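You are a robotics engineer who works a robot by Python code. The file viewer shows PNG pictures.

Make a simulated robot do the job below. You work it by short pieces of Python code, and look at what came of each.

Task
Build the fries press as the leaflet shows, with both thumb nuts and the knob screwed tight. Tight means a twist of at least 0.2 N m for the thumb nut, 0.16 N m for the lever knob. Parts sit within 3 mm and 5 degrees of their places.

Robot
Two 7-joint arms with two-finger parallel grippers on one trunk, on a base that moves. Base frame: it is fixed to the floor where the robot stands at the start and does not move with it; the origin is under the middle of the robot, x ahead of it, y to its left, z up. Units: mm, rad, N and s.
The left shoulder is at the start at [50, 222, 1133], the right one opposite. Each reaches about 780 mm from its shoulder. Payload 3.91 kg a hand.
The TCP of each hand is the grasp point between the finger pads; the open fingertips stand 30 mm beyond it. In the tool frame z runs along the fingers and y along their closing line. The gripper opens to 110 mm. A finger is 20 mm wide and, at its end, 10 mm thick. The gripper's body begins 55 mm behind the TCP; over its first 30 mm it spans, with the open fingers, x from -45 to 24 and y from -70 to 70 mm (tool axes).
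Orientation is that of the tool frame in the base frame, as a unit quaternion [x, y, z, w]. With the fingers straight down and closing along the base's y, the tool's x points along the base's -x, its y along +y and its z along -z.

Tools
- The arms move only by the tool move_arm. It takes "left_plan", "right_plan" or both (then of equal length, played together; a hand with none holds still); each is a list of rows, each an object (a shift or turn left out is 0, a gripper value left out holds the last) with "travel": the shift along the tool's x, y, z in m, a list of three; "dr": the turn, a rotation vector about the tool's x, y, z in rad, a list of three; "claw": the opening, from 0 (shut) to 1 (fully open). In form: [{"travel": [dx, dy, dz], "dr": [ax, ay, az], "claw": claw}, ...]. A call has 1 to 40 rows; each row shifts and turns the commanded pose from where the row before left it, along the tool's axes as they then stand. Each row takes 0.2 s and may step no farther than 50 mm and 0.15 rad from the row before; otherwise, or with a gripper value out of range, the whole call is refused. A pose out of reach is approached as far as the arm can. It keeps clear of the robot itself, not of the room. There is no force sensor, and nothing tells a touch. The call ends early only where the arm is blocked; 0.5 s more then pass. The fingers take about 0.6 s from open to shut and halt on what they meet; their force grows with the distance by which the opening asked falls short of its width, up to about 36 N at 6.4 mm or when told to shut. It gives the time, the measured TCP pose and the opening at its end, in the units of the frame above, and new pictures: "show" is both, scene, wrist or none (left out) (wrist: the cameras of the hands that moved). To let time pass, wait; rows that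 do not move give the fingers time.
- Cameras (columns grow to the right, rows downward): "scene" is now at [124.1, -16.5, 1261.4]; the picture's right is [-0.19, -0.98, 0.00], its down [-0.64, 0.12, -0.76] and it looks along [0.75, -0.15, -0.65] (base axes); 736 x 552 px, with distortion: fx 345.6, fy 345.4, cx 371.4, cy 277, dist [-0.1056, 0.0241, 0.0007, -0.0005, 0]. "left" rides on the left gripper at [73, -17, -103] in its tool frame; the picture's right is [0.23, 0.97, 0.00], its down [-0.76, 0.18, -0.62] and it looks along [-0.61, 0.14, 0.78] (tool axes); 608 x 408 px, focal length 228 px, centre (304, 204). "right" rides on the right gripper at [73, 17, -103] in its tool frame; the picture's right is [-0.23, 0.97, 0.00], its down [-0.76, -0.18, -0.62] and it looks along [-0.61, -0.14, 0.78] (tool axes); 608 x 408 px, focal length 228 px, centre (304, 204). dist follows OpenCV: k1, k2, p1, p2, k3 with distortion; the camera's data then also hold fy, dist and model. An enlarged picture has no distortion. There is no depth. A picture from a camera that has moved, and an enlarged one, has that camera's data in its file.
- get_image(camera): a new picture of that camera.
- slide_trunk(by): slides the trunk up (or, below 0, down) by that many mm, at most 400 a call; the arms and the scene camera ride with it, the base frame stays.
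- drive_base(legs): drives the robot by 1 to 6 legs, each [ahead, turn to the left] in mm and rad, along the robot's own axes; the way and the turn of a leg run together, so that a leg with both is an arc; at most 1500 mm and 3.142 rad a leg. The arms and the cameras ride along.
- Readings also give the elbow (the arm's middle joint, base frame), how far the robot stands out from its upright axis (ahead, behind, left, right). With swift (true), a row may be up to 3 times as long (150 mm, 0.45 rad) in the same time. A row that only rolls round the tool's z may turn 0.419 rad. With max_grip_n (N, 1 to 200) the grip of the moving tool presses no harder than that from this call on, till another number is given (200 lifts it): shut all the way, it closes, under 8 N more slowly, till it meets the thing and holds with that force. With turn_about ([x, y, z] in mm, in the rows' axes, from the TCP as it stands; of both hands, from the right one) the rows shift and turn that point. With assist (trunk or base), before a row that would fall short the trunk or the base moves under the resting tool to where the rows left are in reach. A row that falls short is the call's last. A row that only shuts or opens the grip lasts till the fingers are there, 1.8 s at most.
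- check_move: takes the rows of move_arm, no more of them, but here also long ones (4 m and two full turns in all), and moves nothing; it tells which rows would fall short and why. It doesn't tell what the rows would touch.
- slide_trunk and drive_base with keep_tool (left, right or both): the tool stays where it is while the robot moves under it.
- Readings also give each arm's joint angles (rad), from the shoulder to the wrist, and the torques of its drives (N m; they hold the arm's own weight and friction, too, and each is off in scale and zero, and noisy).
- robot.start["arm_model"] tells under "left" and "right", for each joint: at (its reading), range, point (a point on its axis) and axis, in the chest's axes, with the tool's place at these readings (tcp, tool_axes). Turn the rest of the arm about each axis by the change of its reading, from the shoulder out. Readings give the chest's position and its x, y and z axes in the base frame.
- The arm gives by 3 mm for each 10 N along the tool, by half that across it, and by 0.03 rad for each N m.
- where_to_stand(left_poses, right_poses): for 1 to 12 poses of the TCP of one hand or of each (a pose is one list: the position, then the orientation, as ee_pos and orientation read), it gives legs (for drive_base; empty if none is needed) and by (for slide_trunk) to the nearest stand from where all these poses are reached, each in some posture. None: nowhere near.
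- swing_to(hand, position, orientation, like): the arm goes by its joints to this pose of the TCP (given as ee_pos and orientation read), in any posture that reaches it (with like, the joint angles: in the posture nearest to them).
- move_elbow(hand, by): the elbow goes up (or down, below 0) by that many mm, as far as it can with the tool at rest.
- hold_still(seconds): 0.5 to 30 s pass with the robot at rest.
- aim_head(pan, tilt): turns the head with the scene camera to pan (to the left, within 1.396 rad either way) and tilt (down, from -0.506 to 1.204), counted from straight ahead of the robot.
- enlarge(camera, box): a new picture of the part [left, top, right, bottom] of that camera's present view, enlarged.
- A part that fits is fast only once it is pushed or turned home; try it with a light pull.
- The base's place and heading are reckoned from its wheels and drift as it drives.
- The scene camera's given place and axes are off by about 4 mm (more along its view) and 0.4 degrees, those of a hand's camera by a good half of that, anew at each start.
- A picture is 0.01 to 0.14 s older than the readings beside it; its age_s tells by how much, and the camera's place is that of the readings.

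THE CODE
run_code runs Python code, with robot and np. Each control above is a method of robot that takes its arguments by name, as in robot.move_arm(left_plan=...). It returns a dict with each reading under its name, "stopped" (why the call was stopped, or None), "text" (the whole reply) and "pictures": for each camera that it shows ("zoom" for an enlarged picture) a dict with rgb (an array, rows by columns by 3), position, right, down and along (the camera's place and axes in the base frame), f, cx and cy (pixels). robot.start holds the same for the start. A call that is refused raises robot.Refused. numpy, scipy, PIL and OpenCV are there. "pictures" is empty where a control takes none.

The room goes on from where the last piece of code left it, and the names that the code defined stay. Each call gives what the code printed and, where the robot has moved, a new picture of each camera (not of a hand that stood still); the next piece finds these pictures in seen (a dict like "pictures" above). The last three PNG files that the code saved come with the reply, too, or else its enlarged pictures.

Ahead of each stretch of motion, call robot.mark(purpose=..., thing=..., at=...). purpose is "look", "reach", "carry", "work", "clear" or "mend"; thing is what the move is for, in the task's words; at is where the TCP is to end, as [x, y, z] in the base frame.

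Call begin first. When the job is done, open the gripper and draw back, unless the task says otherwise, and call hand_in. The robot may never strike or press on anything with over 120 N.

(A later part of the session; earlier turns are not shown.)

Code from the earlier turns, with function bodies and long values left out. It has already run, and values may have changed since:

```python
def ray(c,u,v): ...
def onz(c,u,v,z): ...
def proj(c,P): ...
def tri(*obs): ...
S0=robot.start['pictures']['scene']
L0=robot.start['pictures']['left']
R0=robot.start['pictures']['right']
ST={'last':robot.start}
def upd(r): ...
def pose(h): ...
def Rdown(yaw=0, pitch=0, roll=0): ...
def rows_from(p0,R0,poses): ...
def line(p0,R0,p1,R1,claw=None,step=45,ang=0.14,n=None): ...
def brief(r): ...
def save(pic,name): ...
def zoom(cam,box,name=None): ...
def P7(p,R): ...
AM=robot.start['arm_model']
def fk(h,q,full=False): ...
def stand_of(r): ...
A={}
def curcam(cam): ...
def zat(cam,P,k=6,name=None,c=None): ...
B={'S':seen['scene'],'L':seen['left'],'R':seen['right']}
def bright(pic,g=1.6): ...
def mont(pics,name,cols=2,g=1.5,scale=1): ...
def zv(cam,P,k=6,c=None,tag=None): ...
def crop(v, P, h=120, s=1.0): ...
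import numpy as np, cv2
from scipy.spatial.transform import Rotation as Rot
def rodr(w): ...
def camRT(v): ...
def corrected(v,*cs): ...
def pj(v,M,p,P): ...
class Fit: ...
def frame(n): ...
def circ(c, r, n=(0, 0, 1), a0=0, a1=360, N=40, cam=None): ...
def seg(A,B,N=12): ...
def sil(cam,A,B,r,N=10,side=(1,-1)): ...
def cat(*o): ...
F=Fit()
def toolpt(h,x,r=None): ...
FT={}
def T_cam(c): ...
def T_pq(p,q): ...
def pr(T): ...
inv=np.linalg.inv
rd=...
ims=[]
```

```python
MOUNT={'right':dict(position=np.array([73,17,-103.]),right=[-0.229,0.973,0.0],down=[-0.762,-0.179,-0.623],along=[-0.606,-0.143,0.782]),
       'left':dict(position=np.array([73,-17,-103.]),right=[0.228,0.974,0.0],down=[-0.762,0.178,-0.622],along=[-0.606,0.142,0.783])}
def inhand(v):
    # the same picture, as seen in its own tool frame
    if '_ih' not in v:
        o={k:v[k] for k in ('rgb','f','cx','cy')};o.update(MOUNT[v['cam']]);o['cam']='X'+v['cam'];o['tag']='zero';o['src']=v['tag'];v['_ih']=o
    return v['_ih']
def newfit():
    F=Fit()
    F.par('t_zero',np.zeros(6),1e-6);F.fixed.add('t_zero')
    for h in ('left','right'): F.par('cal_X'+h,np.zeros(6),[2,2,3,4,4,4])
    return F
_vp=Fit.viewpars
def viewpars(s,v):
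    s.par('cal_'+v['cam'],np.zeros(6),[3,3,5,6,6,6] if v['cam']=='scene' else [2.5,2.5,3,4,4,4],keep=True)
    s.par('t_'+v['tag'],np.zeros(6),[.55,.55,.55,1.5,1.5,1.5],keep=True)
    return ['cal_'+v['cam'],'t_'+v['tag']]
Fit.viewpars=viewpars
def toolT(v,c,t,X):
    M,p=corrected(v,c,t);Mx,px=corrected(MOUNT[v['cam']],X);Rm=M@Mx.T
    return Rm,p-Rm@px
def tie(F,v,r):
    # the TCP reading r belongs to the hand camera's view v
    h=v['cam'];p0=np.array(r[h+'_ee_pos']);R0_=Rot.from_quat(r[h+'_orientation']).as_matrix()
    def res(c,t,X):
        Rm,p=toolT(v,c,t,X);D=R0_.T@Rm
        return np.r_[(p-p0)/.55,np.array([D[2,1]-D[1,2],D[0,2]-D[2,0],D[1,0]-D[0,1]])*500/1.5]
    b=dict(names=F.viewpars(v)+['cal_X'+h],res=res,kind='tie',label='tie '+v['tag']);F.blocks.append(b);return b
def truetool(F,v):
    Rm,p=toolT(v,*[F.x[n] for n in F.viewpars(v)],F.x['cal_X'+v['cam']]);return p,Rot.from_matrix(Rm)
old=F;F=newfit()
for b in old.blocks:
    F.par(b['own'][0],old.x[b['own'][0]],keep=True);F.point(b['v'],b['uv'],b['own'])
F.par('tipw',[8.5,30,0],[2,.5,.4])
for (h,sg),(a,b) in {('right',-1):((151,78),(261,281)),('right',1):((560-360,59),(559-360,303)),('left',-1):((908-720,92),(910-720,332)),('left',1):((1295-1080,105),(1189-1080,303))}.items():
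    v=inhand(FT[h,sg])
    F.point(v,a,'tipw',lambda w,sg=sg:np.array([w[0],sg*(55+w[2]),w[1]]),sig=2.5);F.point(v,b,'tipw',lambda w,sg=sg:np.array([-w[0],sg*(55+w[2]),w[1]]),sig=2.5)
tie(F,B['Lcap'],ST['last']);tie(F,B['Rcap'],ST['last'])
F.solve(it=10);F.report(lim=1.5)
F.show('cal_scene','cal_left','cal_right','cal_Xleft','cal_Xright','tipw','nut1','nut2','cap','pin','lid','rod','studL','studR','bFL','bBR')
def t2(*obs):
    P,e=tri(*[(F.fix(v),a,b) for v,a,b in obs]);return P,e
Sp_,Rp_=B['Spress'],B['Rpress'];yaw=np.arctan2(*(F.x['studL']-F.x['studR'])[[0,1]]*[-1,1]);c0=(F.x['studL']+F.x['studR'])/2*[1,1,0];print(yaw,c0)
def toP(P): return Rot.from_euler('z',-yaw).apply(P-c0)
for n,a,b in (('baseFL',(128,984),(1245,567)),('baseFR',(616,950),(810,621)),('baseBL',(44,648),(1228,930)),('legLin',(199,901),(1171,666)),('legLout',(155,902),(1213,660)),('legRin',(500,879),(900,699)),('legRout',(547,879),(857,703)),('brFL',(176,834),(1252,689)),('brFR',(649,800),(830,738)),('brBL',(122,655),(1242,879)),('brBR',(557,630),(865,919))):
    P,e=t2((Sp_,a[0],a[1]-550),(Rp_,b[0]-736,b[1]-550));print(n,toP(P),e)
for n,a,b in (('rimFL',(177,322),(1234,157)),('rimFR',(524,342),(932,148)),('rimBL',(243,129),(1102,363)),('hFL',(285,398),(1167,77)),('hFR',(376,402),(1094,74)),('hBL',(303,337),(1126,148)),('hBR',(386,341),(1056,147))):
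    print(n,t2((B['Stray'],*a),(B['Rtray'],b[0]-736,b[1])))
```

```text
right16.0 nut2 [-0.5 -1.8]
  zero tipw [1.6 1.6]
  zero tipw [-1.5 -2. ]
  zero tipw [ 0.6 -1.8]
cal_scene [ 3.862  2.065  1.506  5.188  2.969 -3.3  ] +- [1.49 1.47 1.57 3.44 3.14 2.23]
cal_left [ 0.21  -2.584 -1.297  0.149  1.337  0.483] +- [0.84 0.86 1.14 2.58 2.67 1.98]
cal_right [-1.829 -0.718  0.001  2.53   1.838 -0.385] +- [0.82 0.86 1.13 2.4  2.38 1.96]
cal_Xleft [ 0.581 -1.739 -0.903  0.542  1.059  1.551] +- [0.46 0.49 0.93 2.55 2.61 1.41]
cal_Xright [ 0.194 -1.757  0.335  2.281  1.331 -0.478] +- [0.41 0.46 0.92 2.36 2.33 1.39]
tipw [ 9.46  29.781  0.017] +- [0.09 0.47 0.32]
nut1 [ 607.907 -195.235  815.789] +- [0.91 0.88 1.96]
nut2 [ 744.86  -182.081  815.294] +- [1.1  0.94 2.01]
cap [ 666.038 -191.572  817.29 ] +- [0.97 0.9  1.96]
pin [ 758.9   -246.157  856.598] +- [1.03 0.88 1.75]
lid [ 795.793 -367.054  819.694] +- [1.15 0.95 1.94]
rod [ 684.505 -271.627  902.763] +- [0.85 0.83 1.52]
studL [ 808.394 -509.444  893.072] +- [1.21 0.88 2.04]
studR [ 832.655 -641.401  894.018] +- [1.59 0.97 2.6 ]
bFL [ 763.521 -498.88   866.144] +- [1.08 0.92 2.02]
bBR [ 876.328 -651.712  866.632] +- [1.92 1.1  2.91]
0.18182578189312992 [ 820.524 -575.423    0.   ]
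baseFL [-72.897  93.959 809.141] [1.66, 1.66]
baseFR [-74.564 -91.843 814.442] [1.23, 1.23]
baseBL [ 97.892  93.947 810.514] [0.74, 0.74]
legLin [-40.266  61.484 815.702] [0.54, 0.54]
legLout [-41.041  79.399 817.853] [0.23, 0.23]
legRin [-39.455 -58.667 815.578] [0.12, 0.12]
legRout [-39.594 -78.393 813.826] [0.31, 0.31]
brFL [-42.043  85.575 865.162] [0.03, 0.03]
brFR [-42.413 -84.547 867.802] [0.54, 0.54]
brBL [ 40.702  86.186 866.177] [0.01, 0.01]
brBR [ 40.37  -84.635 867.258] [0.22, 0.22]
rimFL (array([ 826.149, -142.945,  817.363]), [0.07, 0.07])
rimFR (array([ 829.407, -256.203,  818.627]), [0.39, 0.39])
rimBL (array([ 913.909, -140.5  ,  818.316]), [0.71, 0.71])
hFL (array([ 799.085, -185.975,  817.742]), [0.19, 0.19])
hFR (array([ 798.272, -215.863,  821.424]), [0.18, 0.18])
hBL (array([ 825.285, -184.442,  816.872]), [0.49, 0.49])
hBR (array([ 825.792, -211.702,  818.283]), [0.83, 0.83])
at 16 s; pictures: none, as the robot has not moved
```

```python
def PT(pp,P,T=None):
    c,s=np.cos(pp[2]/1000),np.sin(pp[2]/1000);M=np.array([[c,-s,0],[s,c,0],[0,0,1]])
    W=np.asarray(P,float)@M.T+[pp[0],pp[1],0]
    return W if T is None else (W,T@M.T)
def PTi(pp,P):
    c,s=np.cos(pp[2]/1000),np.sin(pp[2]/1000);M=np.array([[c,-s,0],[s,c,0],[0,0,1]])
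    return (np.asarray(P,float)-[pp[0],pp[1],0])@M
F.par('pp',[820.5,-575.4,182]);F.par('zt',[799])
F.par('bridge',[41.5,85,866.5]);F.par('rim',[35,27,870.5]);F.par('base',[-73,98,93,811]);F.par('legs',[60,79,-40]);F.par('stud',[67,894,3,8,877])
def press_edges(F,v,what,pp='pp'):
    o=[]
    def E(lab,names,fn,**k): o.append(F.edge(v,[pp]+names,lambda cam,p,*a:PT(p,*fn(PTi(p,cam),*a)),label=lab,**k))
    if 'rimO' in what: E('rimO',['rim'],lambda c,r:circ([0,0,r[2]],r[0],a0=-65,a1=65,N=24,cam=c))
    if 'rimOf' in what: E('rimOf',['rim'],lambda c,r:circ([0,0,r[2]],r[0],a0=100,a1=260,N=24,cam=c))
    if 'rimI' in what: E('rimI',['rim'],lambda c,r:circ([0,0,r[2]],r[1],N=48))
    if 'brF' in what: E('brF',['bridge'],lambda c,b:seg([-b[0],-b[1]+4,b[2]],[-b[0],b[1]-4,b[2]],24))
    if 'brB' in what: E('brB',['bridge'],lambda c,b:seg([b[0],-b[1]+4,b[2]],[b[0],b[1]-4,b[2]],24))
    if 'brL' in what: E('brL',['bridge'],lambda c,b:seg([-b[0]+3,b[1],b[2]],[b[0]-3,b[1],b[2]],16))
    if 'brR' in what: E('brR',['bridge'],lambda c,b:seg([-b[0]+3,-b[1],b[2]],[b[0]-3,-b[1],b[2]],16))
    for k,sg in (('stL',1),('stR',-1)):
        if k in what: E(k,['stud'],lambda c,s,sg=sg:sil(c,[0,sg*s[0],s[4]+2],[0,sg*s[0],s[1]-3],s[2],N=8))
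    for k,sg in (('boL',1),('boR',-1)):
        if k in what: E(k,['stud'],lambda c,s,sg=sg:circ([0,sg*s[0],s[4]],s[3],a0=-130,a1=130,N=20,cam=c))
    return o
new=press_edges(F,B['Sseat'],'rimO rimOf rimI brF brB brL brR stL stR boL boR'.split())+press_edges(F,B['Rseat'],'rimO rimOf rimI brF brB brL brR stL stR boL boR'.split())
mont([F.draw(B['Sseat']),F.draw(B['Rseat'])],'a.png')
F.refine((8,5,3),free=['pp','bridge','rim','stud'],blocks=new,thr=1.)
F.refine((3,2),thr=1.)
F.report(new);F.show('pp','bridge','rim','stud','cal_scene')
mont([F.draw(B['Sseat']),F.draw(B['Rseat'])],'b.png')
```

```text
scene16.0 rimO 24 / 24 med|r| 0.26 mean -0.03
  scene16.0 rimOf 24 / 24 med|r| 0.16 mean -0.09
  scene16.0 rimI 30 / 48 med|r| 0.97 mean 0.26
  scene16.0 brF 23 / 24 med|r| 0.10 mean 0.09
  scene16.0 brB 23 / 24 med|r| 0.11 mean -0.01
  scene16.0 brL 12 / 16 med|r| 0.20 mean -0.18
  scene16.0 brR 13 / 16 med|r| 0.08 mean -0.07
  scene16.0 stL 16 / 16 med|r| 0.16 mean -0.04
  scene16.0 stR 15 / 16 med|r| 0.12 mean -0.06
  scene16.0 boL 20 / 20 med|r| 0.37 mean 0.17
  scene16.0 boR 19 / 20 med|r| 0.23 mean 0.08
  right16.0 rimO 24 / 24 med|r| 0.20 mean 0.13
  right16.0 rimOf 24 / 24 med|r| 0.05 mean -0.00
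  right16.0 rimI 44 / 48 med|r| 0.54 mean -0.19
  right16.0 brF 24 / 24 med|r| 0.15 mean -0.02
  right16.0 brB 24 / 24 med|r| 0.09 mean 0.10
  right16.0 brL 16 / 16 med|r| 0.14 mean 0.15
  right16.0 brR 16 / 16 med|r| 0.29 mean -0.05
  right16.0 stL 16 / 16 med|r| 0.27 mean 0.22
  right16.0 stR 16 / 16 med|r| 0.05 mean -0.06
  right16.0 boL 20 / 20 med|r| 0.50 mean 0.38
  right16.0 boR 20 / 20 med|r| 0.27 mean 0.36
pp [ 820.637 -575.372  184.491] +- [0.95 0.63 1.73]
bridge [ 42.011  86.049 865.62 ] +- [0.13 0.24 1.52]
rim [ 34.032  25.618 869.804] +- [0.11 0.13 1.51]
stud [  67.237 1024.043    2.945    8.001  874.726] +- [  0.19 318.22   0.05   0.07   1.51]
cal_scene [ 4.063  2.341  1.706  6.058  2.112 -2.424] +- [1.22 1.1  1.29 2.35 2.09 1.97]
at 16 s; pictures: a.png, b.png
```

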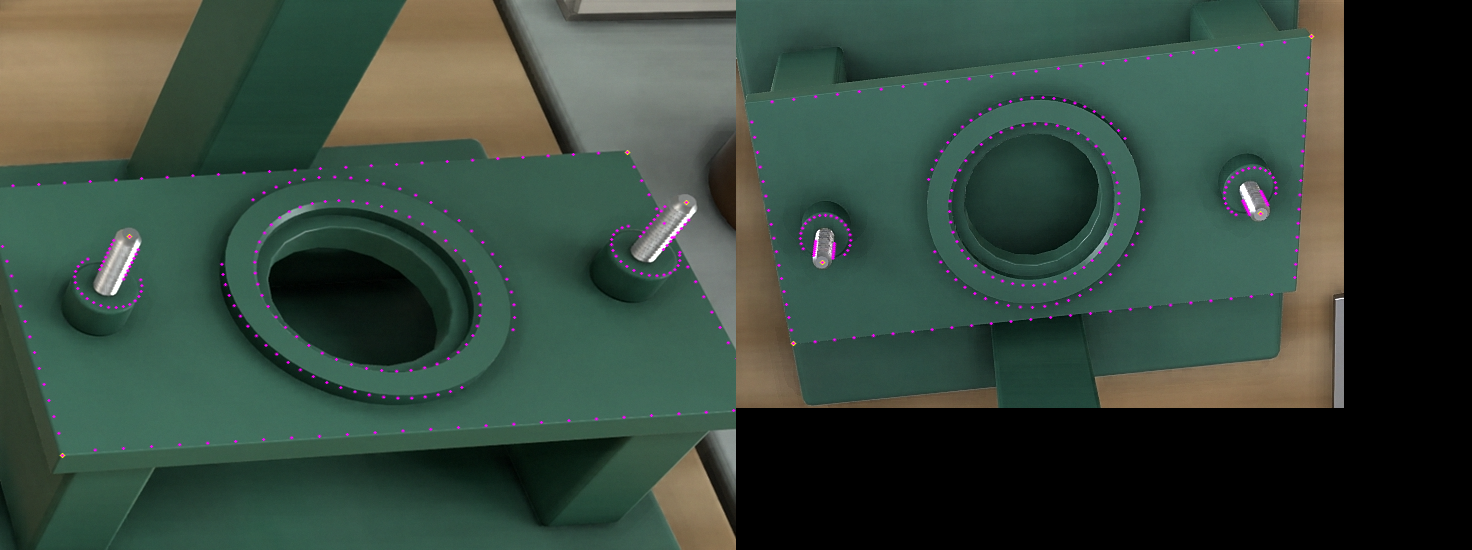

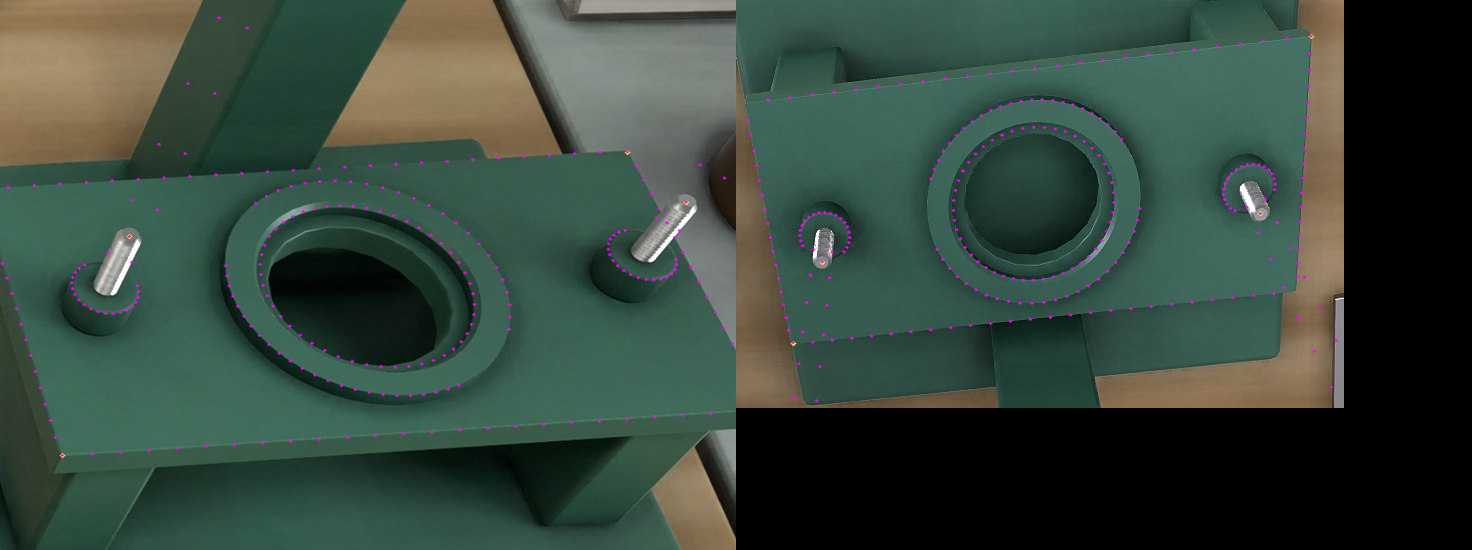

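```python
def drop(F,bl):
    ids={id(b) for b in bl};F.blocks=[b for b in F.blocks if id(b) not in ids]
drop(F,new);F.x['stud'][1]=893.5
def press_edges(F,v,what,pp='pp'):
    o=[]
    if isinstance(what,str): what=what.split()
    def E(lab,names,fn,**k): o.append(F.edge(v,[pp]+names,lambda cam,p,*a:PT(p,*fn(PTi(p,cam),*a)),label=lab,**k))
    if 'rimO' in what: E('rimO',['rim'],lambda c,r:circ([0,0,r[2]],r[0],a0=-65,a1=65,N=24,cam=c))
    if 'rimOf' in what: E('rimOf',['rim'],lambda c,r:circ([0,0,r[2]],r[0],a0=100,a1=260,N=24,cam=c))
    if 'brF' in what: E('brF',['bridge'],lambda c,b:seg([-b[0],-b[1]+4,b[2]],[-b[0],b[1]-4,b[2]],32))
    if 'brB' in what: E('brB',['bridge'],lambda c,b:seg([b[0],-b[1]+4,b[2]],[b[0],b[1]-4,b[2]],32))
    if 'brL' in what: E('brL',['bridge'],lambda c,b:seg([-b[0]+3,b[1],b[2]],[b[0]-3,b[1],b[2]],20))
    if 'brR' in what: E('brR',['bridge'],lambda c,b:seg([-b[0]+3,-b[1],b[2]],[b[0]-3,-b[1],b[2]],20))
    for k,sg in (('stL',1),('stR',-1)):
        if k in what: E(k,['stud'],lambda c,s,sg=sg:sil(c,[0,sg*s[0],s[4]+2],[0,sg*s[0],s[4]+15],s[2],N=8))
    for k,sg in (('boL',1),('boR',-1)):
        if k in what: E(k,['stud'],lambda c,s,sg=sg:circ([0,sg*s[0],s[4]],s[3],a0=-130,a1=130,N=20,cam=c))
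    return o
drop(F,[b for b in F.blocks if b['label'] in('studL','studR','bFL','bBR')])
for v,a,b in ((B['Sseat'],(129,236),(686,202)),(B['Rseat'],(524,213),(86,262))):
    F.point(v,a,['pp','stud'],lambda p,s:PT(p,[0,s[0],s[1]]),label='stopL');F.point(v,b,['pp','stud'],lambda p,s:PT(p,[0,-s[0],s[1]]),label='stopR')
ALL='rimO rimOf brF brB brL brR stL stR boL boR'
new=press_edges(F,B['Sseat'],ALL)+press_edges(F,B['Rseat'],ALL)
# legs (foot corners) and base plate
for v,ptsx in ((B['Spress'],[(199,351,0,1),(155,352,1,1),(500,329,0,-1),(547,329,1,-1)]),(B['Rpress'],[(435,116,0,1),(477,110,1,1),(164,149,0,-1),(121,153,1,-1)])):
    for u,w,k,sg in ptsx: F.point(v,(u,w),['pp','legs','base'],lambda p,l,b,k=k,sg=sg:PT(p,[l[2],sg*l[k],b[3]]),sig=2.5,label='leg')
# tray: pose = centre of the rim; dims: half depth, half width, rim z ; handle: length, half width, top z
F.par('tp',[871,-198,22]);F.par('tray',[43.5,56,818]);F.par('hand',[27,14,817])
def tray_edges(F,v,what,tp='tp'):
    o=[];what=what.split()
    def E(lab,names,fn,**k): o.append(F.edge(v,[tp]+names,lambda cam,p,*a:PT(p,*fn(PTi(p,cam),*a)),label=lab,**k))
    if 'B' in what:E('trB',['tray'],lambda c,t:seg([t[0],-t[1]+10,t[2]],[t[0],t[1]-10,t[2]],20))
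    if 'L' in what:E('trL',['tray'],lambda c,t:seg([-t[0]+10,t[1],t[2]],[t[0]-10,t[1],t[2]],20))
    if 'R' in what:E('trR',['tray'],lambda c,t:seg([-t[0]+10,-t[1],t[2]],[t[0]-10,-t[1],t[2]],20))
    if 'F' in what:E('trF',['tray'],lambda c,t:cat(seg([-t[0],-t[1]+10,t[2]],[-t[0],-20,t[2]],10),seg([-t[0],20,t[2]],[-t[0],t[1]-10,t[2]],10)))
    return o
new+=tray_edges(F,B['Stray'],'B L R F')+tray_edges(F,B['Rtray'],'B L R F')+tray_edges(F,B['Ltray'],'R F')
F.par('die',[631,-455,811,24])
new+=[F.edge(v,['die'],lambda c,d:circ(d[:3],d[3],a0=110,a1=250,N=24,cam=c),label='dieTop') for v in (B['Sdie'],B['Rdie'])]
F.solve(free=['legs','base','stud'])
mont([F.draw(B['Stray']),F.draw(B['Rtray']),F.draw(B['Ltray']),F.draw(B['Sdie']),F.draw(B['Rdie'])],'a.png',cols=3,scale=.75)
```

```text
at 16 s; pictures: a.png
```

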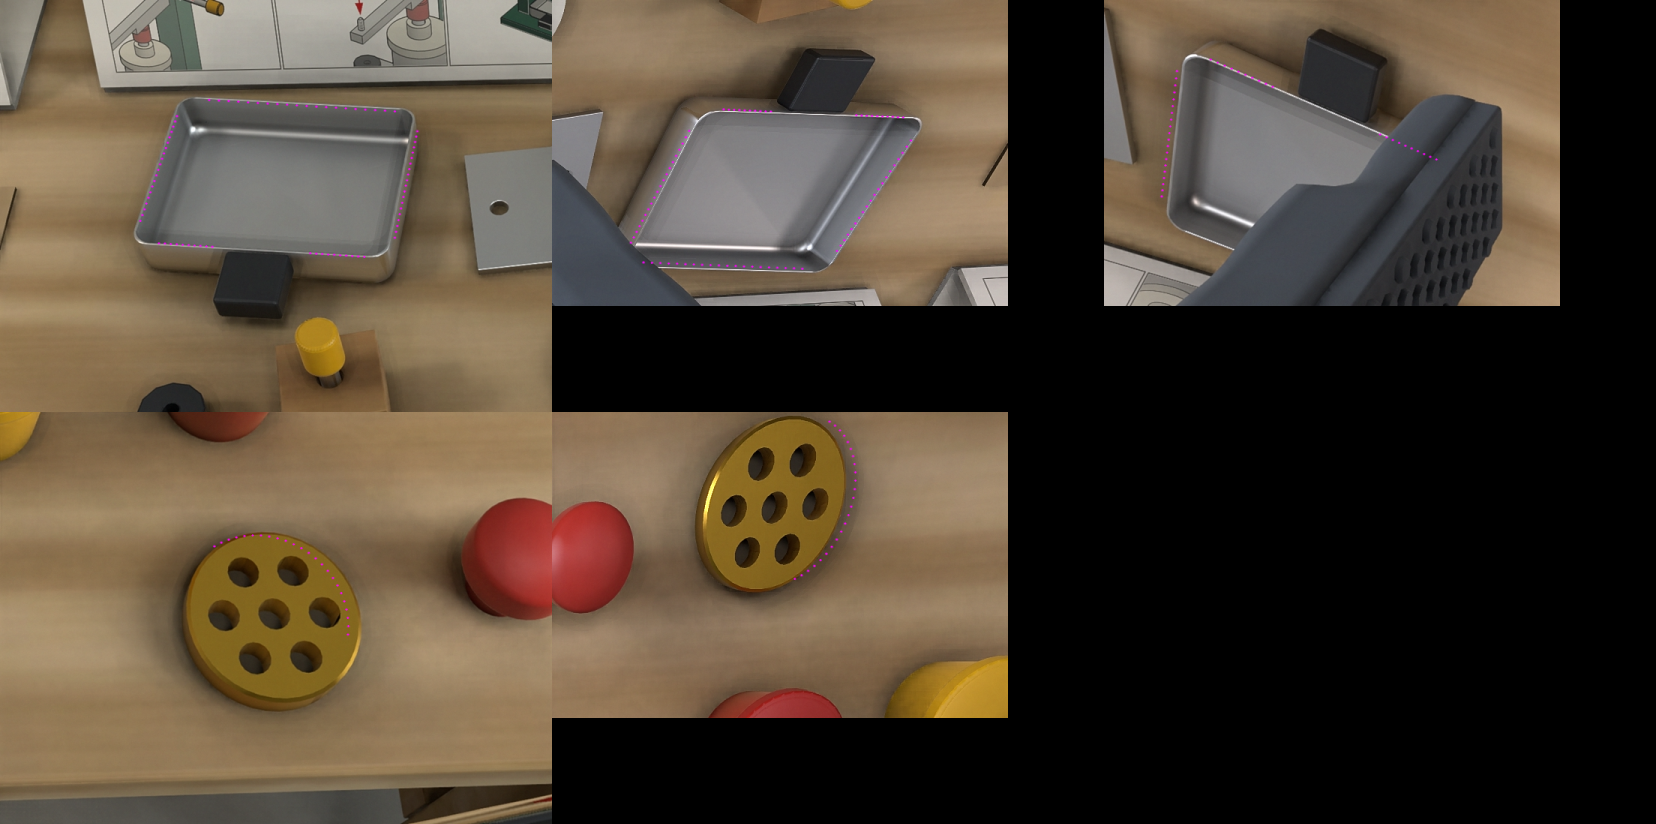

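```python
drop(F,[b for b in F.blocks if b['label']=='dieTop']);new=[b for b in new if b['label']!='dieTop']
P,e=t2((B['Sdie'],365,269),(B['Rdie'],(774-552)/.75,(507-412)/.75));print(P,e)
h1=onz(F.fix(B['Sdie']),433,267,P[2]);print(h1-P)
F.par('die',[P[0],P[1],P[2],np.arctan2(*(h1-P)[[1,0]])*1000]);F.par('died',[np.linalg.norm(h1-P),4.5,24.5])
def die_holes(c,d,dd):
    o=[circ(d[:3],dd[1],N=12)]
    for k in range(6):
        a=d[3]/1000+k*np.pi/3;o.append(circ(d[:3]+dd[0]*np.array([np.cos(a),np.sin(a),0]),dd[1],N=12))
    return cat(*o)
nd=[F.edge(v,['die','died'],die_holes,label='dieH') for v in (B['Sdie'],B['Rdie'])]
nd+=[F.edge(v,['die','died'],lambda c,d,dd:circ(d[:3]-[0,0,1],dd[2],a0=100,a1=260,N=24,cam=c),label='dieO') for v in (B['Sdie'],B['Rdie'])]
F.refine((12,8,4),free=['tp','tray','die','died'],blocks=new+nd,thr=1.)
nd+=[F.edge(v,['die','died','zt'],lambda c,d,dd,z:circ([d[0],d[1],z[0]+1],dd[2],a0=-50,a1=50,N=24,cam=c),label='dieB') for v in (B['Sdie'],)]
F.refine((8,4),free=['zt'],blocks=nd,thr=1.)
F.refine((3,2),thr=1.)
F.report(lim=0.4);F.show('pp','bridge','rim','stud','legs','base','tp','tray','die','died','zt','cal_scene','cal_right','cal_left')
mont([F.draw(B['Stray']),F.draw(B['Rtray']),F.draw(B['Sdie']),F.draw(B['Spress'])],'a.png',cols=2)
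```

```text
[ 632.184 -458.197  809.512] [0.03, 0.03]
[  1.958 -14.635   0.   ]
  left16.0 nut1 [-0.1  0.5]
  right16.0 nut1 [ 0.2 -0.4]
  scene16.0 nut2 [-0.9 -0.3]
  left16.0 nut2 [-0.5  0.3]
  right16.0 nut2 [-0.8 -1.1]
  scene16.0 cap [-1.6  2.5]
  left16.0 cap [-1.2  0. ]
  right16.0 cap [-0.3  1.8]
  scene16.0 pin [-0.7  0.5]
  left16.0 pin [-0.2 -0.6]
  right16.0 pin [-0.2  1.5]
  scene16.0 lid [-0.8 -0.2]
  left16.0 lid [ 0.1 -1.3]
  right16.0 lid [-0.5  1.3]
  scene16.0 rod [-0.4  0.9]
  right16.0 rod [0.  0.9]
  zero tipw [1.6 1.8]
  zero tipw [-1.4 -1.9]
  zero tipw [-0.9 -0.8]
  zero tipw [0.5 0.7]
  zero tipw [ 0.8 -2.3]
  zero tipw [-0.9  1.1]
  zero tipw [-0.5  0.3]
  zero tipw [0.7 0. ]
   tie left16.0 [ 0.7  0.3 -0.  -0.2 -0.1 -0.3]
  scene16.0 stopL [ 0.5 -0.7]
  scene16.0 stopR [-0.5 -0.1]
  right16.0 stopL [ 0.4 -0.3]
  right16.0 stopR [-0.7 -1.3]
  right16.0 boL 19 / 20 med|r| 0.87 mean -0.22
  right16.0 boR 20 / 20 med|r| 0.48 mean 0.04
  scene16.0 leg [ 0.9 -0.7]
  scene16.0 leg [-1.8  1.4]
  scene16.0 leg [1.3 0.9]
  scene16.0 leg [-0.1 -2.2]
  right16.0 leg [-4.8 -0.1]
  right16.0 leg [-4.7  0.8]
  right16.0 leg [-3.5 -0.6]
  right16.0 leg [-0.8  0.2]
  scene16.0 trR 20 / 20 med|r| 0.53 mean 0.53
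  right16.0 trR 20 / 20 med|r| 0.51 mean -0.30
  right16.0 trF 20 / 20 med|r| 1.21 mean 0.65
pp [ 820.746 -575.662  183.012] +- [0.96 0.64 1.66]
bridge [ 42.05   86.103 865.246] +- [0.12 0.22 1.44]
rim [ 34.064  27.    869.456] +- [   0.1  1000.      1.44]
stud [ 67.279 892.916   2.935   7.954 874.706] +- [0.17 1.42 0.05 0.07 1.44]
legs [ 60.24   78.656 -39.045] +- [0.61 0.62 0.51]
base [-73.     98.     93.    812.865] +- [1000.   1000.   1000.      1.75]
tp [ 873.335 -195.793   29.767] +- [1.17 0.84 2.42]
tray [ 44.574  55.497 817.108] +- [0.15 0.15 1.68]
die [  632.395  -458.196   809.152 -1437.518] +- [0.82 0.63 1.52 6.2 ]
died [14.538  4.491 24.975] +- [0.09 0.06 0.1 ]
zt [796.88] +- [1.58]
cal_scene [ 3.678  2.813  2.202  7.26   3.153 -1.274] +- [0.91 0.99 1.21 2.2  1.82 1.89]
cal_right [-1.731 -0.859 -0.064  1.88   1.202 -0.06 ] +- [0.78 0.82 1.11 2.1  1.92 1.8 ]
cal_left [-0.149 -2.648 -1.328 -0.98   3.228 -0.006] +- [0.8  0.86 1.13 2.4  2.25 1.92]
at 16 s; pictures: a.png
```

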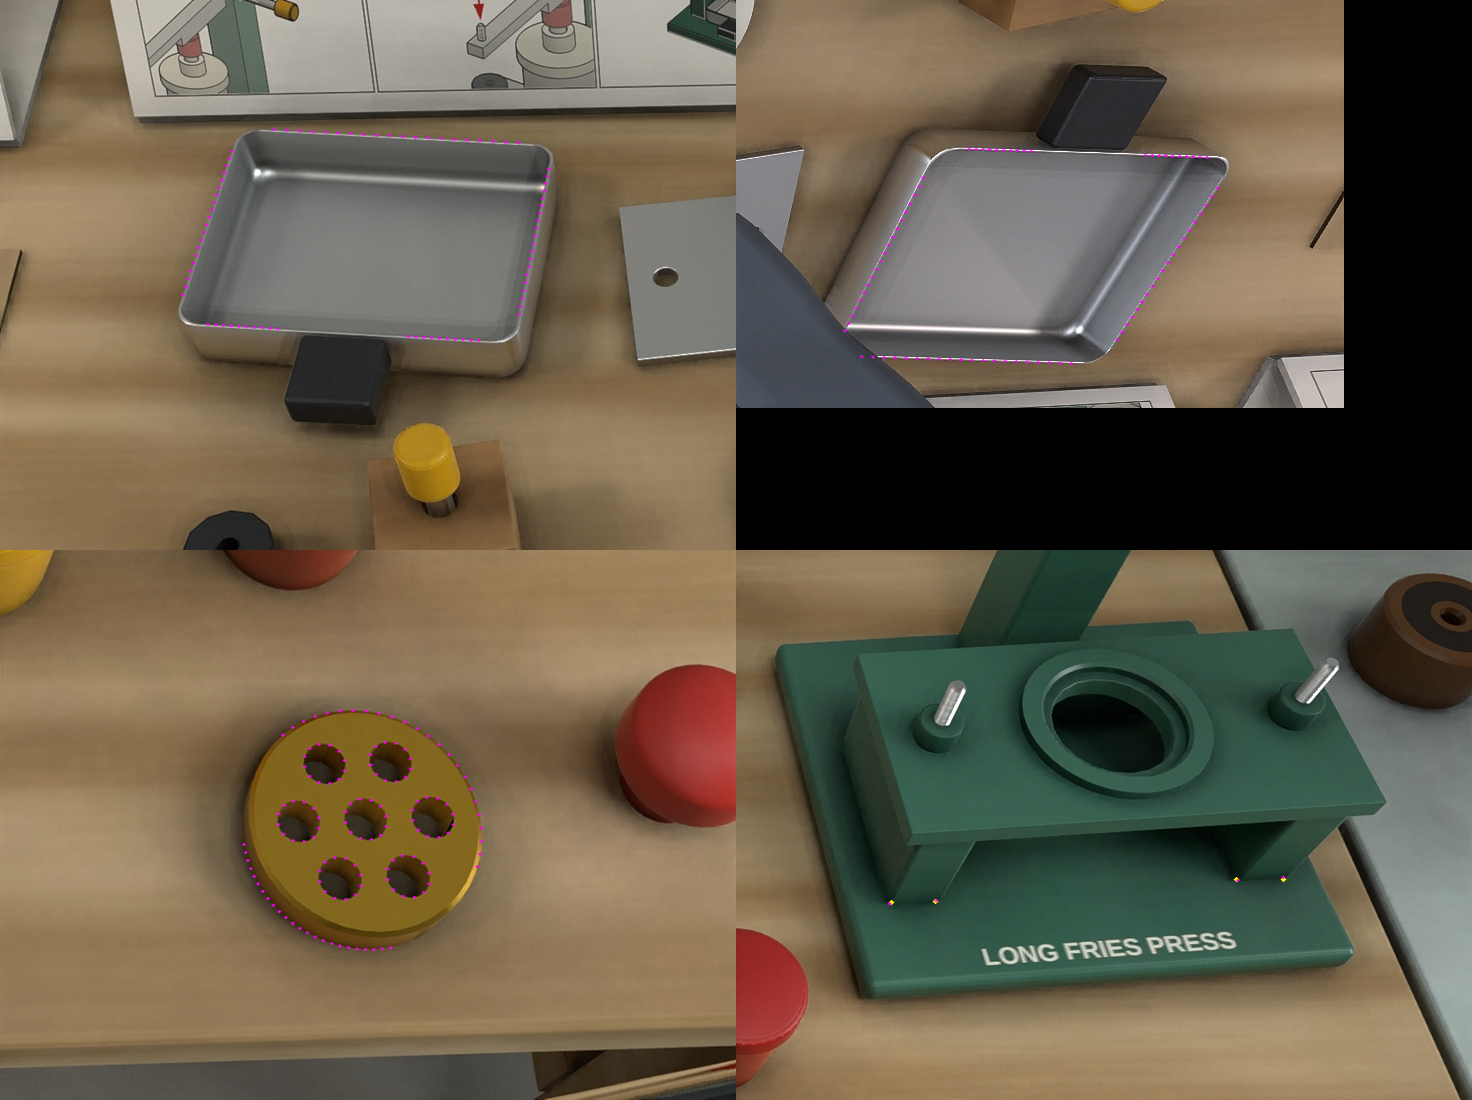

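```python
CMD={}
def sync(h):
    CMD[h]=pose(h)
def curve(p0,R0,p1,R1,v0=(0,0,0),v1=(0,0,0),claw=None,step=46,ang=0.14,ease=(1,1),rspan=(0,.85),rv=None,nmin=2):
    p0=np.array(p0,float);p1=np.array(p1,float);a=p0+v0;b=p1+v1
    t=np.linspace(0,1,400)[:,None];Bz=(1-t)**3*p0+3*(1-t)**2*t*a+3*(1-t)*t**2*b+t**3*p1
    s=np.r_[0,np.cumsum(np.linalg.norm(np.diff(Bz,axis=0),axis=1))];Ltot=max(s[-1],1e-6);s=s/Ltot+np.linspace(0,1e-9,400)
    rv=(R0.inv()*R1).as_rotvec() if rv is None else np.array(rv,float)
    for n in range(nmin,200):
        w=np.ones(n)
        if ease[0] and n>2: w[0]=.5
        if ease[1] and n>2: w[-1]=.35;w[-2]=min(w[-2],.75)
        u=np.cumsum(w)/w.sum();ur=np.clip((u-rspan[0])/(rspan[1]-rspan[0]),0,1)
        if np.diff(np.r_[0,u]).max()*Ltot<=step and np.diff(np.r_[0,ur]).max()*np.linalg.norm(rv)<=ang: break
    return [(np.array([np.interp(x,s,Bz[:,k]) for k in range(3)]),R0*Rot.from_rotvec(rv*y),claw) for x,y in zip(u,ur)]
class Path:
    def __init__(s,h): s.h=h;s.p0,s.R0=CMD[h];s.P=[]
    @property
    def end(s): return (s.P[-1][0],s.P[-1][1]) if s.P else (s.p0,s.R0)
    def curve(s,p,R=None,**k): s.P+=curve(*s.end,p,R if R is not None else s.end[1],**k);return s
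    def line(s,p,R=None,**k): s.P+=line(*s.end,p,R if R is not None else s.end[1],**k);return s
    def by(s,d,**k): return s.line(s.end[0]+np.array(d,float),**k)
    def grip(s,c): s.P.append((*s.end,c));return s
    def wait(s,n=1): s.P+=[(*s.end,None)]*n;return s
    def rows(s): return rows_from(s.p0,s.R0,s.P)
    def check(s):
        r=robot.check_move(**{s.h+'_plan':s.rows()});print(len(s.P),'rows:',r['text']);return r
    def go(s,show='none',quiet=False,**k):
        r=upd(robot.move_arm(**{s.h+'_plan':s.rows()},show=show,**k));CMD[s.h]=s.end;after(s.h,r,quiet);return r
def after(h,r,quiet=False):
    p,R=pose(h);e=p-CMD[h][0];er=(CMD[h][1].inv()*R).as_rotvec()*1000
    extra=[l for l in r['text'].split('\n') if not any(l.startswith(a) for a in ('time','left_','right_','trunk tr','robot x','stands','chest','head pan','left joints','right joints'))]
    if not quiet or r['stopped'] or extra:
        print('t %.1f'%r['time'],h,p,'err',np.round(e,1),np.round(er,0),'gap',r[h+'_finger_gap'],'\n  q',r[h+'_joint angles'],'tq',r[h+'_joint torques'],'elbow',r[h+'_elbow'],'chest z',r['chest position'][2],'stopped:',r['stopped'],*extra)
    if r['stopped']: sync(h)
def mark(purpose,thing,at): robot.mark(purpose=purpose,thing=thing,at=[round(float(a),1) for a in at])
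def tcp_for_tip(tip,R): return np.array(tip,float)-R.apply([0,0,30])
ZT=796.8
tp=F.x['tp'];Rt=Rdown(tp[2]/1000,0.2);gT=tcp_for_tip(PT(tp,[-57.5,0,ZT+5.5]),Rt)
mark('reach','tray',gT)
r=upd(robot.slide_trunk(by=100));brief(r)
sync('left');sync('right')
pp=F.x['pp'];Rp0=Rdown(pp[2]/1000,0.2)
def trayTCP(x,dz): return tcp_for_tip(PT(pp,[x-57.5,0,811+5.5+dz]),Rp0)
P=Path('right').line(gT+[0,0,60],Rt,n=1).line(gT,n=1).line(gT+[0,0,120],n=1).line(trayTCP(-100,110),Rp0,n=2).line(trayTCP(-100,4),n=1).line(trayTCP(0,2),n=1);P.check()
```

```text
left [627.7, -44.7, 1221.8] [-0.148, 0.989, 0.0, 0.0] gap 110.0 q [2.014, 1.112, -1.408, 2.063, -1.107, 1.955, -2.082]
right [722.7, -619.7, 1283.2] [-0.148, 0.989, 0.0, 0.0] gap 110.3 q [0.276, 2.101, 0.398, 2.082, -0.752, 1.834, -2.48]
t 17.8 stopped None chest [390.2, -389.0, 1230.0] base [387.7, -388.5, 0.295]
7 rows: right hand would fall short: row 1, 2, 3, 4, 5, 6, 7 (row 1: joint 1, 2 at its end (1 is at the shoulder); short by 249.0 mm and 0.14 rad; another posture of the arm reaches the last pose; with assist the robot looks for a place from which the rows are in reach)
at 18 s; pictures: scene, right, left
```

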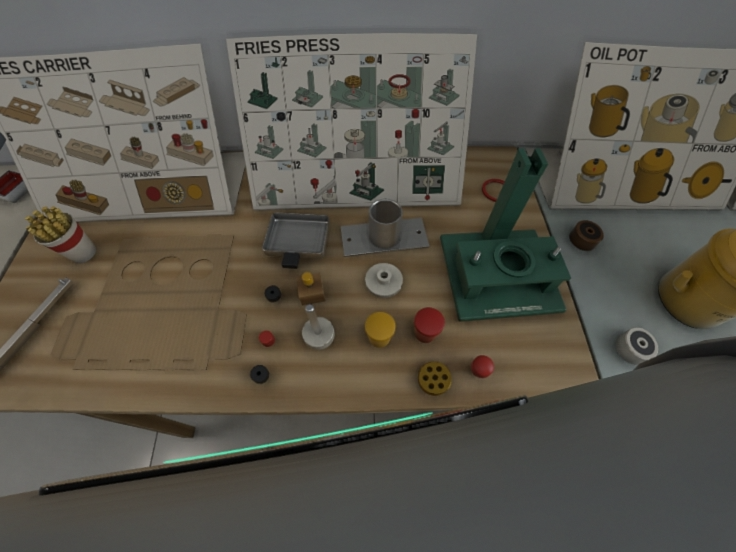

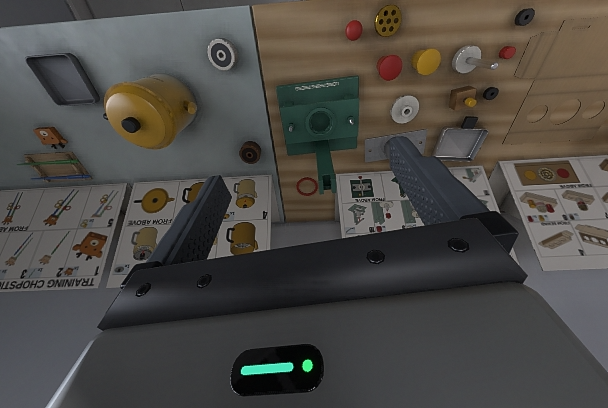

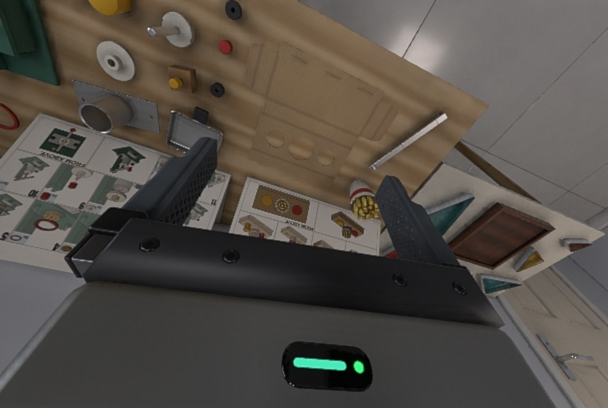

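```python
def chestT(r=None):
    r=r or ST['last'];M=np.array(r['chest axes'],float)
    yaw=r['robot x, y, heading'][2]
    if abs(np.arctan2(M[1,0],M[0,0])-yaw)>abs(np.arctan2(M[0,1],M[0,0])-yaw): M=M.T
    return Rot.from_matrix(M).as_matrix(),np.array(r['chest position'],float)
def fkf(h,q):
    m=AM[h];Rm=np.eye(3);t=np.zeros(3);pts=[];axs=[]
    for i in range(7):
        a=np.array(m['axis'][i]);a=a/np.linalg.norm(a);p=np.array(m['point'][i])
        pts.append(Rm@p+t);axs.append(Rm@a);Q=rodr(a*(q[i]-m['at'][i]));t=t+Rm@(p-Q@p);Rm=Rm@Q
    return Rm@np.array(m['tcp'])+t,Rm@np.array(m['tool_axes']).T,np.array(pts),np.array(axs)
def swivel(h,pts):
    s,e,w=pts[1],pts[3],pts[5];n=(w-s)/np.linalg.norm(w-s);dn=np.array([0,0,-1.]);dn=dn-n*(dn@n);dn/=np.linalg.norm(dn)
    out=np.cross(n,dn)*(1 if h=='right' else -1);v=e-s
    out=-out if False else out
    return np.arctan2(v@-out,v@dn)   # 0: elbow down, pi/2: out, pi: up
def ik(h,p,R,q0,sw=None,ch=None,it=60,lim=True):
    Mc,pc=ch or chestT();pl=Mc.T@(np.array(p)-pc);Rl=Mc.T@R.as_matrix();q=np.array(q0,float);rg=np.array(AM[h]['range'])
    for _ in range(it):
        P,Rm,pts,axs=fkf(h,q);e=np.r_[(pl-P)/300,Rot.from_matrix(Rl@Rm.T).as_rotvec()]
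        J=np.vstack([np.cross(axs,P-pts).T/300,axs.T])
        if sw is not None:
            s0=swivel(h,pts);js=np.zeros(7)
            for i in range(4):
                qq=q.copy();qq[i]+=1e-4;js[i]=((swivel(h,fkf(h,qq)[2])-s0+np.pi)%(2*np.pi)-np.pi)/1e-4
            J=np.vstack([J,js*.5]);e=np.r_[e,((sw-s0+np.pi)%(2*np.pi)-np.pi)*.5]
        if np.abs(e).max()<3e-4: break
        dq=J.T@np.linalg.solve(J@J.T+1e-4*np.eye(len(e)),e);dq*=min(1,.4/np.abs(dq).max());q=q+dq
        if lim: q=np.clip(q,rg[:,0],rg[:,1])
    return q,np.abs(e).max(),(Mc@pts.T).T+pc
rng=np.random.default_rng(0)
def sols(h,p,R,sws=(.4,.8,1.2,1.6,2.0,2.5),ch=None,n=10):
    rg=np.array(AM[h]['range'])
    for sw in sws:
        got=[]
        for k in range(n):
            q,e,pts=ik(h,p,R,rng.uniform(rg[:,0]*.8,rg[:,1]*.8),sw,ch)
            if e<1e-3 and not any(np.abs(q-g).max()<.05 for g in got): got.append(q);print('  sw',sw,np.round(q,2),'elbow',np.round(pts[3]))
for h in ('left','right'): print(h,swivel(h,fkf(h,ST['last'][h+'_joint angles'])[2]))
print('tray');sols('right',gT,Rt)
print('ins');sols('right',trayTCP(-100,4),Rp0)
```

```text
left 1.426579343306495
right 1.7382658829568187
tray
  sw 0.4 [ 0.64 -0.2  -0.88  1.12  0.18 -1.6   1.14] elbow [ 655. -462. 1005.]
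  sw 0.8 [ 0.82 -0.09 -1.19  1.12  0.52 -1.52  1.34] elbow [ 699. -478. 1034.]
  sw 0.8 [ 0.82 -0.09 -1.2   1.12 -2.62  1.52 -1.81] elbow [ 700. -478. 1034.]
  sw 1.2 [ 1.02 -0.05 -1.52  1.12  0.84 -1.39  1.5 ] elbow [ 735. -479. 1076.]
  sw 1.6 [ 1.23 -0.07 -1.85  1.12  1.14 -1.21  1.63] elbow [ 755. -466. 1125.]
  sw 2.0 [ 1.42 -0.16 -2.17  1.12 -1.69  1.   -1.45] elbow [ 757. -441. 1174.]
  sw 2.0 [ 1.42 -0.16 -2.17  1.12  1.45 -1.    1.69] elbow [ 757. -441. 1174.]
  sw 2.5 [ 1.61 -0.35 -2.55  1.12 -1.24  0.73 -1.49] elbow [ 734. -399. 1223.]
  sw 2.5 [ 1.61 -0.35 -2.55  1.12  1.9  -0.73  1.66] elbow [ 734. -399. 1223.]
ins
  sw 0.4 [-0.7   0.06  0.26  2.48  0.22 -1.6   0.  ] elbow [ 342. -660.  990.]
  sw 0.8 [-0.77  0.43  0.13  2.48  0.32 -1.5   0.37] elbow [ 374. -758. 1022.]
  sw 0.8 [-0.77  0.43  0.13  2.48 -2.82  1.5  -2.77] elbow [ 374. -757. 1022.]
  sw 1.2 [-0.8   0.8  -0.    2.48  0.39 -1.36  0.73] elbow [ 437. -830. 1070.]
  sw 1.2 [-0.8   0.8  -0.    2.48 -2.75  1.36 -2.41] elbow [ 436. -830. 1070.]
  sw 1.6 [-0.73  1.17 -0.21  2.48  0.4  -1.21  1.1 ] elbow [ 520. -866. 1127.]
  sw 1.6 [-0.73  1.17 -0.21  2.48 -2.74  1.21 -2.04] elbow [ 520. -866. 1127.]
  sw 2.0 [ 0.43  1.46 -1.5   2.48  0.35 -1.07  1.49] elbow [ 611. -861. 1183.]
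at 18 s; pictures: none, as the robot has not moved
```

```python
ps=np.array([755,-260,1060.])
q1,e,pts=ik('right',ps,Rt,[1.02,-0.05,-1.52,1.12,0.84,-1.39,1.5],sw=1.2);print(q1,e,pts[3])
q0=np.array(ST['last']['right_joint angles']);Mc,pc=chestT()
for u in np.linspace(0,1,11):
    P,Rm,pts,axs=fkf('right',q0+(q1-q0)*u);print(round(u,1),np.round(Mc@P+pc),'wrist',np.round(Mc@pts[5]+pc),'elbow',np.round(Mc@pts[3]+pc),'z',np.round(Mc@Rm[:,2],2))
# gripper outline from the first scene picture (left hand)
def onx(c,u,v,x):
    o,d=ray(c,u,v);return o+d*(x-o[0])/d[0]
S0['cam']='scene';S0['tag']='s0';S0f=F.fix(S0)
for n,(u,v,x) in dict(bodyL=(254,110,376),bodyR=(414,104,376),bodyTL=(254,75,376),bodyTR=(412,72,376),railL=(244,120,380),railR=(426,114,380),railLb=(246,139,380),fingL=(247,165,388),fingL2=(259,203,390),fingR=(420,165,388),wristL=(279,20,400),wristR=(386,20,400),camL=(351,40,328),camR=(416,55,328),camT=(390,22,328),camB=(380,94,328)).items():
    print(n,np.round(Rdown().inv().apply(onx(S0f,u,v,x)-[400.2,-46.4,1122.4])))
```

```text
[ 1.309  0.152 -1.258  1.824  1.172 -1.944  1.797] 4.010973100763001e-05 [ 786.661 -527.409 1159.01 ]
0.0 [ 722. -619. 1286.] wrist [ 722. -620. 1476.] elbow [ 553. -836. 1386.] z [ 0.  0. -1.]
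0.1 [ 745. -557. 1291.] wrist [ 749. -668. 1445.] elbow [ 566. -860. 1332.] z [-0.02  0.58 -0.81]
0.2 [ 780. -516. 1336.] wrist [ 779. -694. 1403.] elbow [ 587. -869. 1277.] z [ 0.    0.94 -0.35]
0.3 [ 833. -508. 1384.] wrist [ 810. -695. 1357.] elbow [ 616. -863. 1226.] z [0.12 0.98 0.14]
0.4 [ 903. -511. 1398.] wrist [ 838. -669. 1314.] elbow [ 649. -842. 1182.] z [0.34 0.83 0.44]
0.5 [ 972. -493. 1365.] wrist [ 859. -620. 1280.] elbow [ 685. -808. 1148.] z [0.59 0.67 0.45]
0.6 [1011. -434. 1296.] wrist [ 867. -552. 1258.] elbow [ 720. -763. 1126.] z [0.76 0.62 0.2 ]
0.7 [ 997. -349. 1214.] wrist [ 858. -475. 1248.] elbow [ 751. -709. 1118.] z [ 0.73  0.66 -0.18]
0.8 [ 930. -275. 1138.] wrist [ 830. -395. 1246.] elbow [ 774. -650. 1122.] z [ 0.53  0.63 -0.57]
0.9 [ 836. -244. 1084.] wrist [ 781. -322. 1248.] elbow [ 786. -588. 1136.] z [ 0.29  0.41 -0.86]
1.0 [ 755. -260. 1060.] wrist [ 717. -261. 1246.] elbow [ 787. -527. 1159.] z [ 0.2   0.01 -0.98]
bodyL [ 24.  56. -78.]
bodyR [ 24. -55. -76.]
bodyTL [ 24.  52. -99.]
bodyTR [ 24. -52. -97.]
railL [ 20.  65. -71.]
railR [ 20. -66. -68.]
railLb [ 20.  66. -58.]
fingL [ 12.  70. -36.]
fingL2 [10. 68. -2.]
fingR [ 12. -68. -25.]
wristL [   0.   33. -128.]
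wristR [   0.  -39. -127.]
camL [  72.   -4. -120.]
camR [  72.  -39. -113.]
camT [  72.  -24. -128.]
camB [ 72. -19. -93.]
at 18 s; pictures: none, as the robot has not moved
```

```python
ps=np.array([775,-225,1020.])
q1,e,pts=ik('right',ps,Rt,q1,sw=1.35);print(q1,e,pts[3])
mark('reach','tray',gT)
r=upd(robot.swing_to(hand='right',position=ps.tolist(),orientation=Rt.as_quat().tolist(),like=q1.tolist()))
CMD['right']=(ps,Rt);after('right',r);print(r['text'])
P=Path('right').line(gT+[0,0,60],Rt,n=1).line(gT,n=1).line(gT+[0,0,120],n=1).line(trayTCP(-100,110),Rp0,n=2).line(trayTCP(-100,4),n=1).line(trayTCP(0,2),n=1);P.check()
```

```text
[ 1.374  0.094 -1.436  1.631  1.182 -1.734  1.75 ] 1.6271820851917103e-07 [ 785.554 -508.894 1174.122]
t 23.2 right [ 775.6 -224.7 1020.2] err [0.6 0.3 0.2] [ 3. -2.  3.] gap 110.3 
  q [1.346, 0.086, -1.41, 1.627, 1.15, -1.761, 1.742] tq [12.38, -0.3, 5.48, 1.57, -0.3, 0.02, -0.06] elbow [784.6, -507.2, 1168.4] chest z 1231.7 stopped: None
time: 23.2
left_ee_pos: [627.6, -44.9, 1222.3]
left_orientation: [-0.148, 0.989, 0.0, 0.0]
left_finger_gap: 110.0
left_joint angles: [2.021, 1.115, -1.424, 2.066, -1.108, 1.944, -2.086]
left_joint torques: [11.79, -2.04, 5.97, -2.66, 0.06, -0.01, -0.08]
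left_elbow: [425.2, 123.3, 1299.4]
right_ee_pos: [775.6, -224.7, 1020.2]
right_orientation: [-0.013, 0.995, 0.0, 0.101]
right_finger_gap: 110.3
right_joint angles: [1.346, 0.086, -1.41, 1.627, 1.15, -1.761, 1.742]
right_joint torques: [12.38, -0.3, 5.48, 1.57, -0.3, 0.02, -0.06]
right_elbow: [784.6, -507.2, 1168.4]
trunk travel left (down, up): [-473.0, 9.0]
robot x, y, heading: [387.7, -388.5, 0.295]
stands out: [452.0, 293.0, 545.0, 293.0]
chest position: [390.3, -389.6, 1231.7]
chest axes: [[0.9562, 0.2926, 0.0], [-0.2926, 0.9562, 0.0], [0.0, 0.0, 1.0]]
head pan, tilt: [-0.194, 1.049]
7 rows: right hand would fall short: row 5, 6 (row 5: joint 4 at its end (1 is at the shoulder); short by 139.0 mm and 0.052 rad; another posture of the arm reaches the last pose; with assist the robot looks for a place from which the rows are in reach)
at 23 s; pictures: scene, right
```

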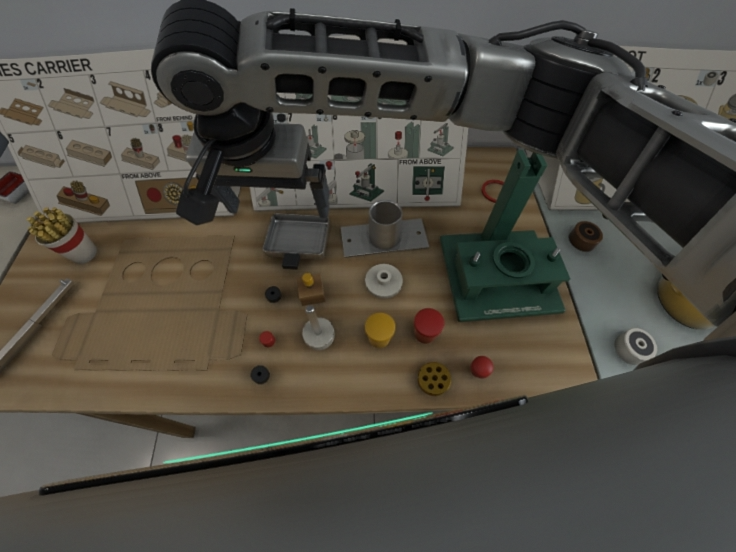

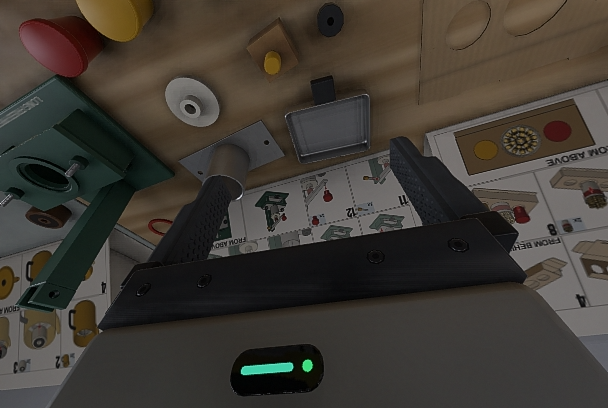

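```python
Cc={'R':seen['right'],'S':seen['scene']}
def Z(cam,P,k=6):
    key=(cam,ST['last']['time'])
    if ST.get('cc',{}).get(cam,(None,None))[0]!=key: ST.setdefault('cc',{})[cam]=(key,curcam(cam))
    v=zv(cam,P,k,ST['cc'][cam][1])
    if cam!='scene' and ('tie '+v['tag']) not in [b['label'] for b in F.blocks]: tie(F,v,ST['last'])
    return v
Cc['Rtray']=Z('right',[860,-196,815],4);Cc['Rseat']=Z('right',[820,-575,865],3.5);Cc['Rnut2']=Z('right',F.x['nut2']);Cc['Rlid']=Z('right',F.x['lid']);Cc['Rpin']=Z('right',F.x['pin']);Cc['Rfork']=Z('right',[890,-563,1005]);Cc['Rbarrel']=Z('right',[885,-356,830],3.5);Cc['Rring']=Z('right',[1040,-590,800])
Rt=Rdown(tp[2]/1000,0.07);Rp0=Rdown(pp[2]/1000,0.07);gT=tcp_for_tip(PT(tp,[-59,0,ZT+4.5]),Rt)
def trayTCP(x,dz,y=0): return tcp_for_tip(PT(pp,[x-59,y,811+4.5+dz]),Rp0)
P=Path('right').line(gT+[0,0,60],Rt,n=1).line(gT,n=1).line(gT+[0,0,125],n=1).line(trayTCP(-70,110,200),Rp0,n=1).line(trayTCP(-95,60,60),n=1).line(trayTCP(-95,10),n=1).line(trayTCP(0,2),n=1);P.check()
new=tray_edges(F,Cc['Rtray'],'B L R F')+press_edges(F,Cc['Rseat'],'rimO rimOf brF brB brL stL boL')
mont([F.draw(Cc['Rtray']),F.draw(Cc['Rseat']),Cc['Rfork'],Cc['Rbarrel']],'a.png',g=2)
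```

```text
7 rows: right hand would fall short: row 5, 6 (row 5: joint 4 at its end (1 is at the shoulder); short by 100.0 mm and 0.0 rad; another posture of the arm reaches the last pose; with assist the robot looks for a place from which the rows are in reach)
at 23 s; pictures: scene, a.png
```

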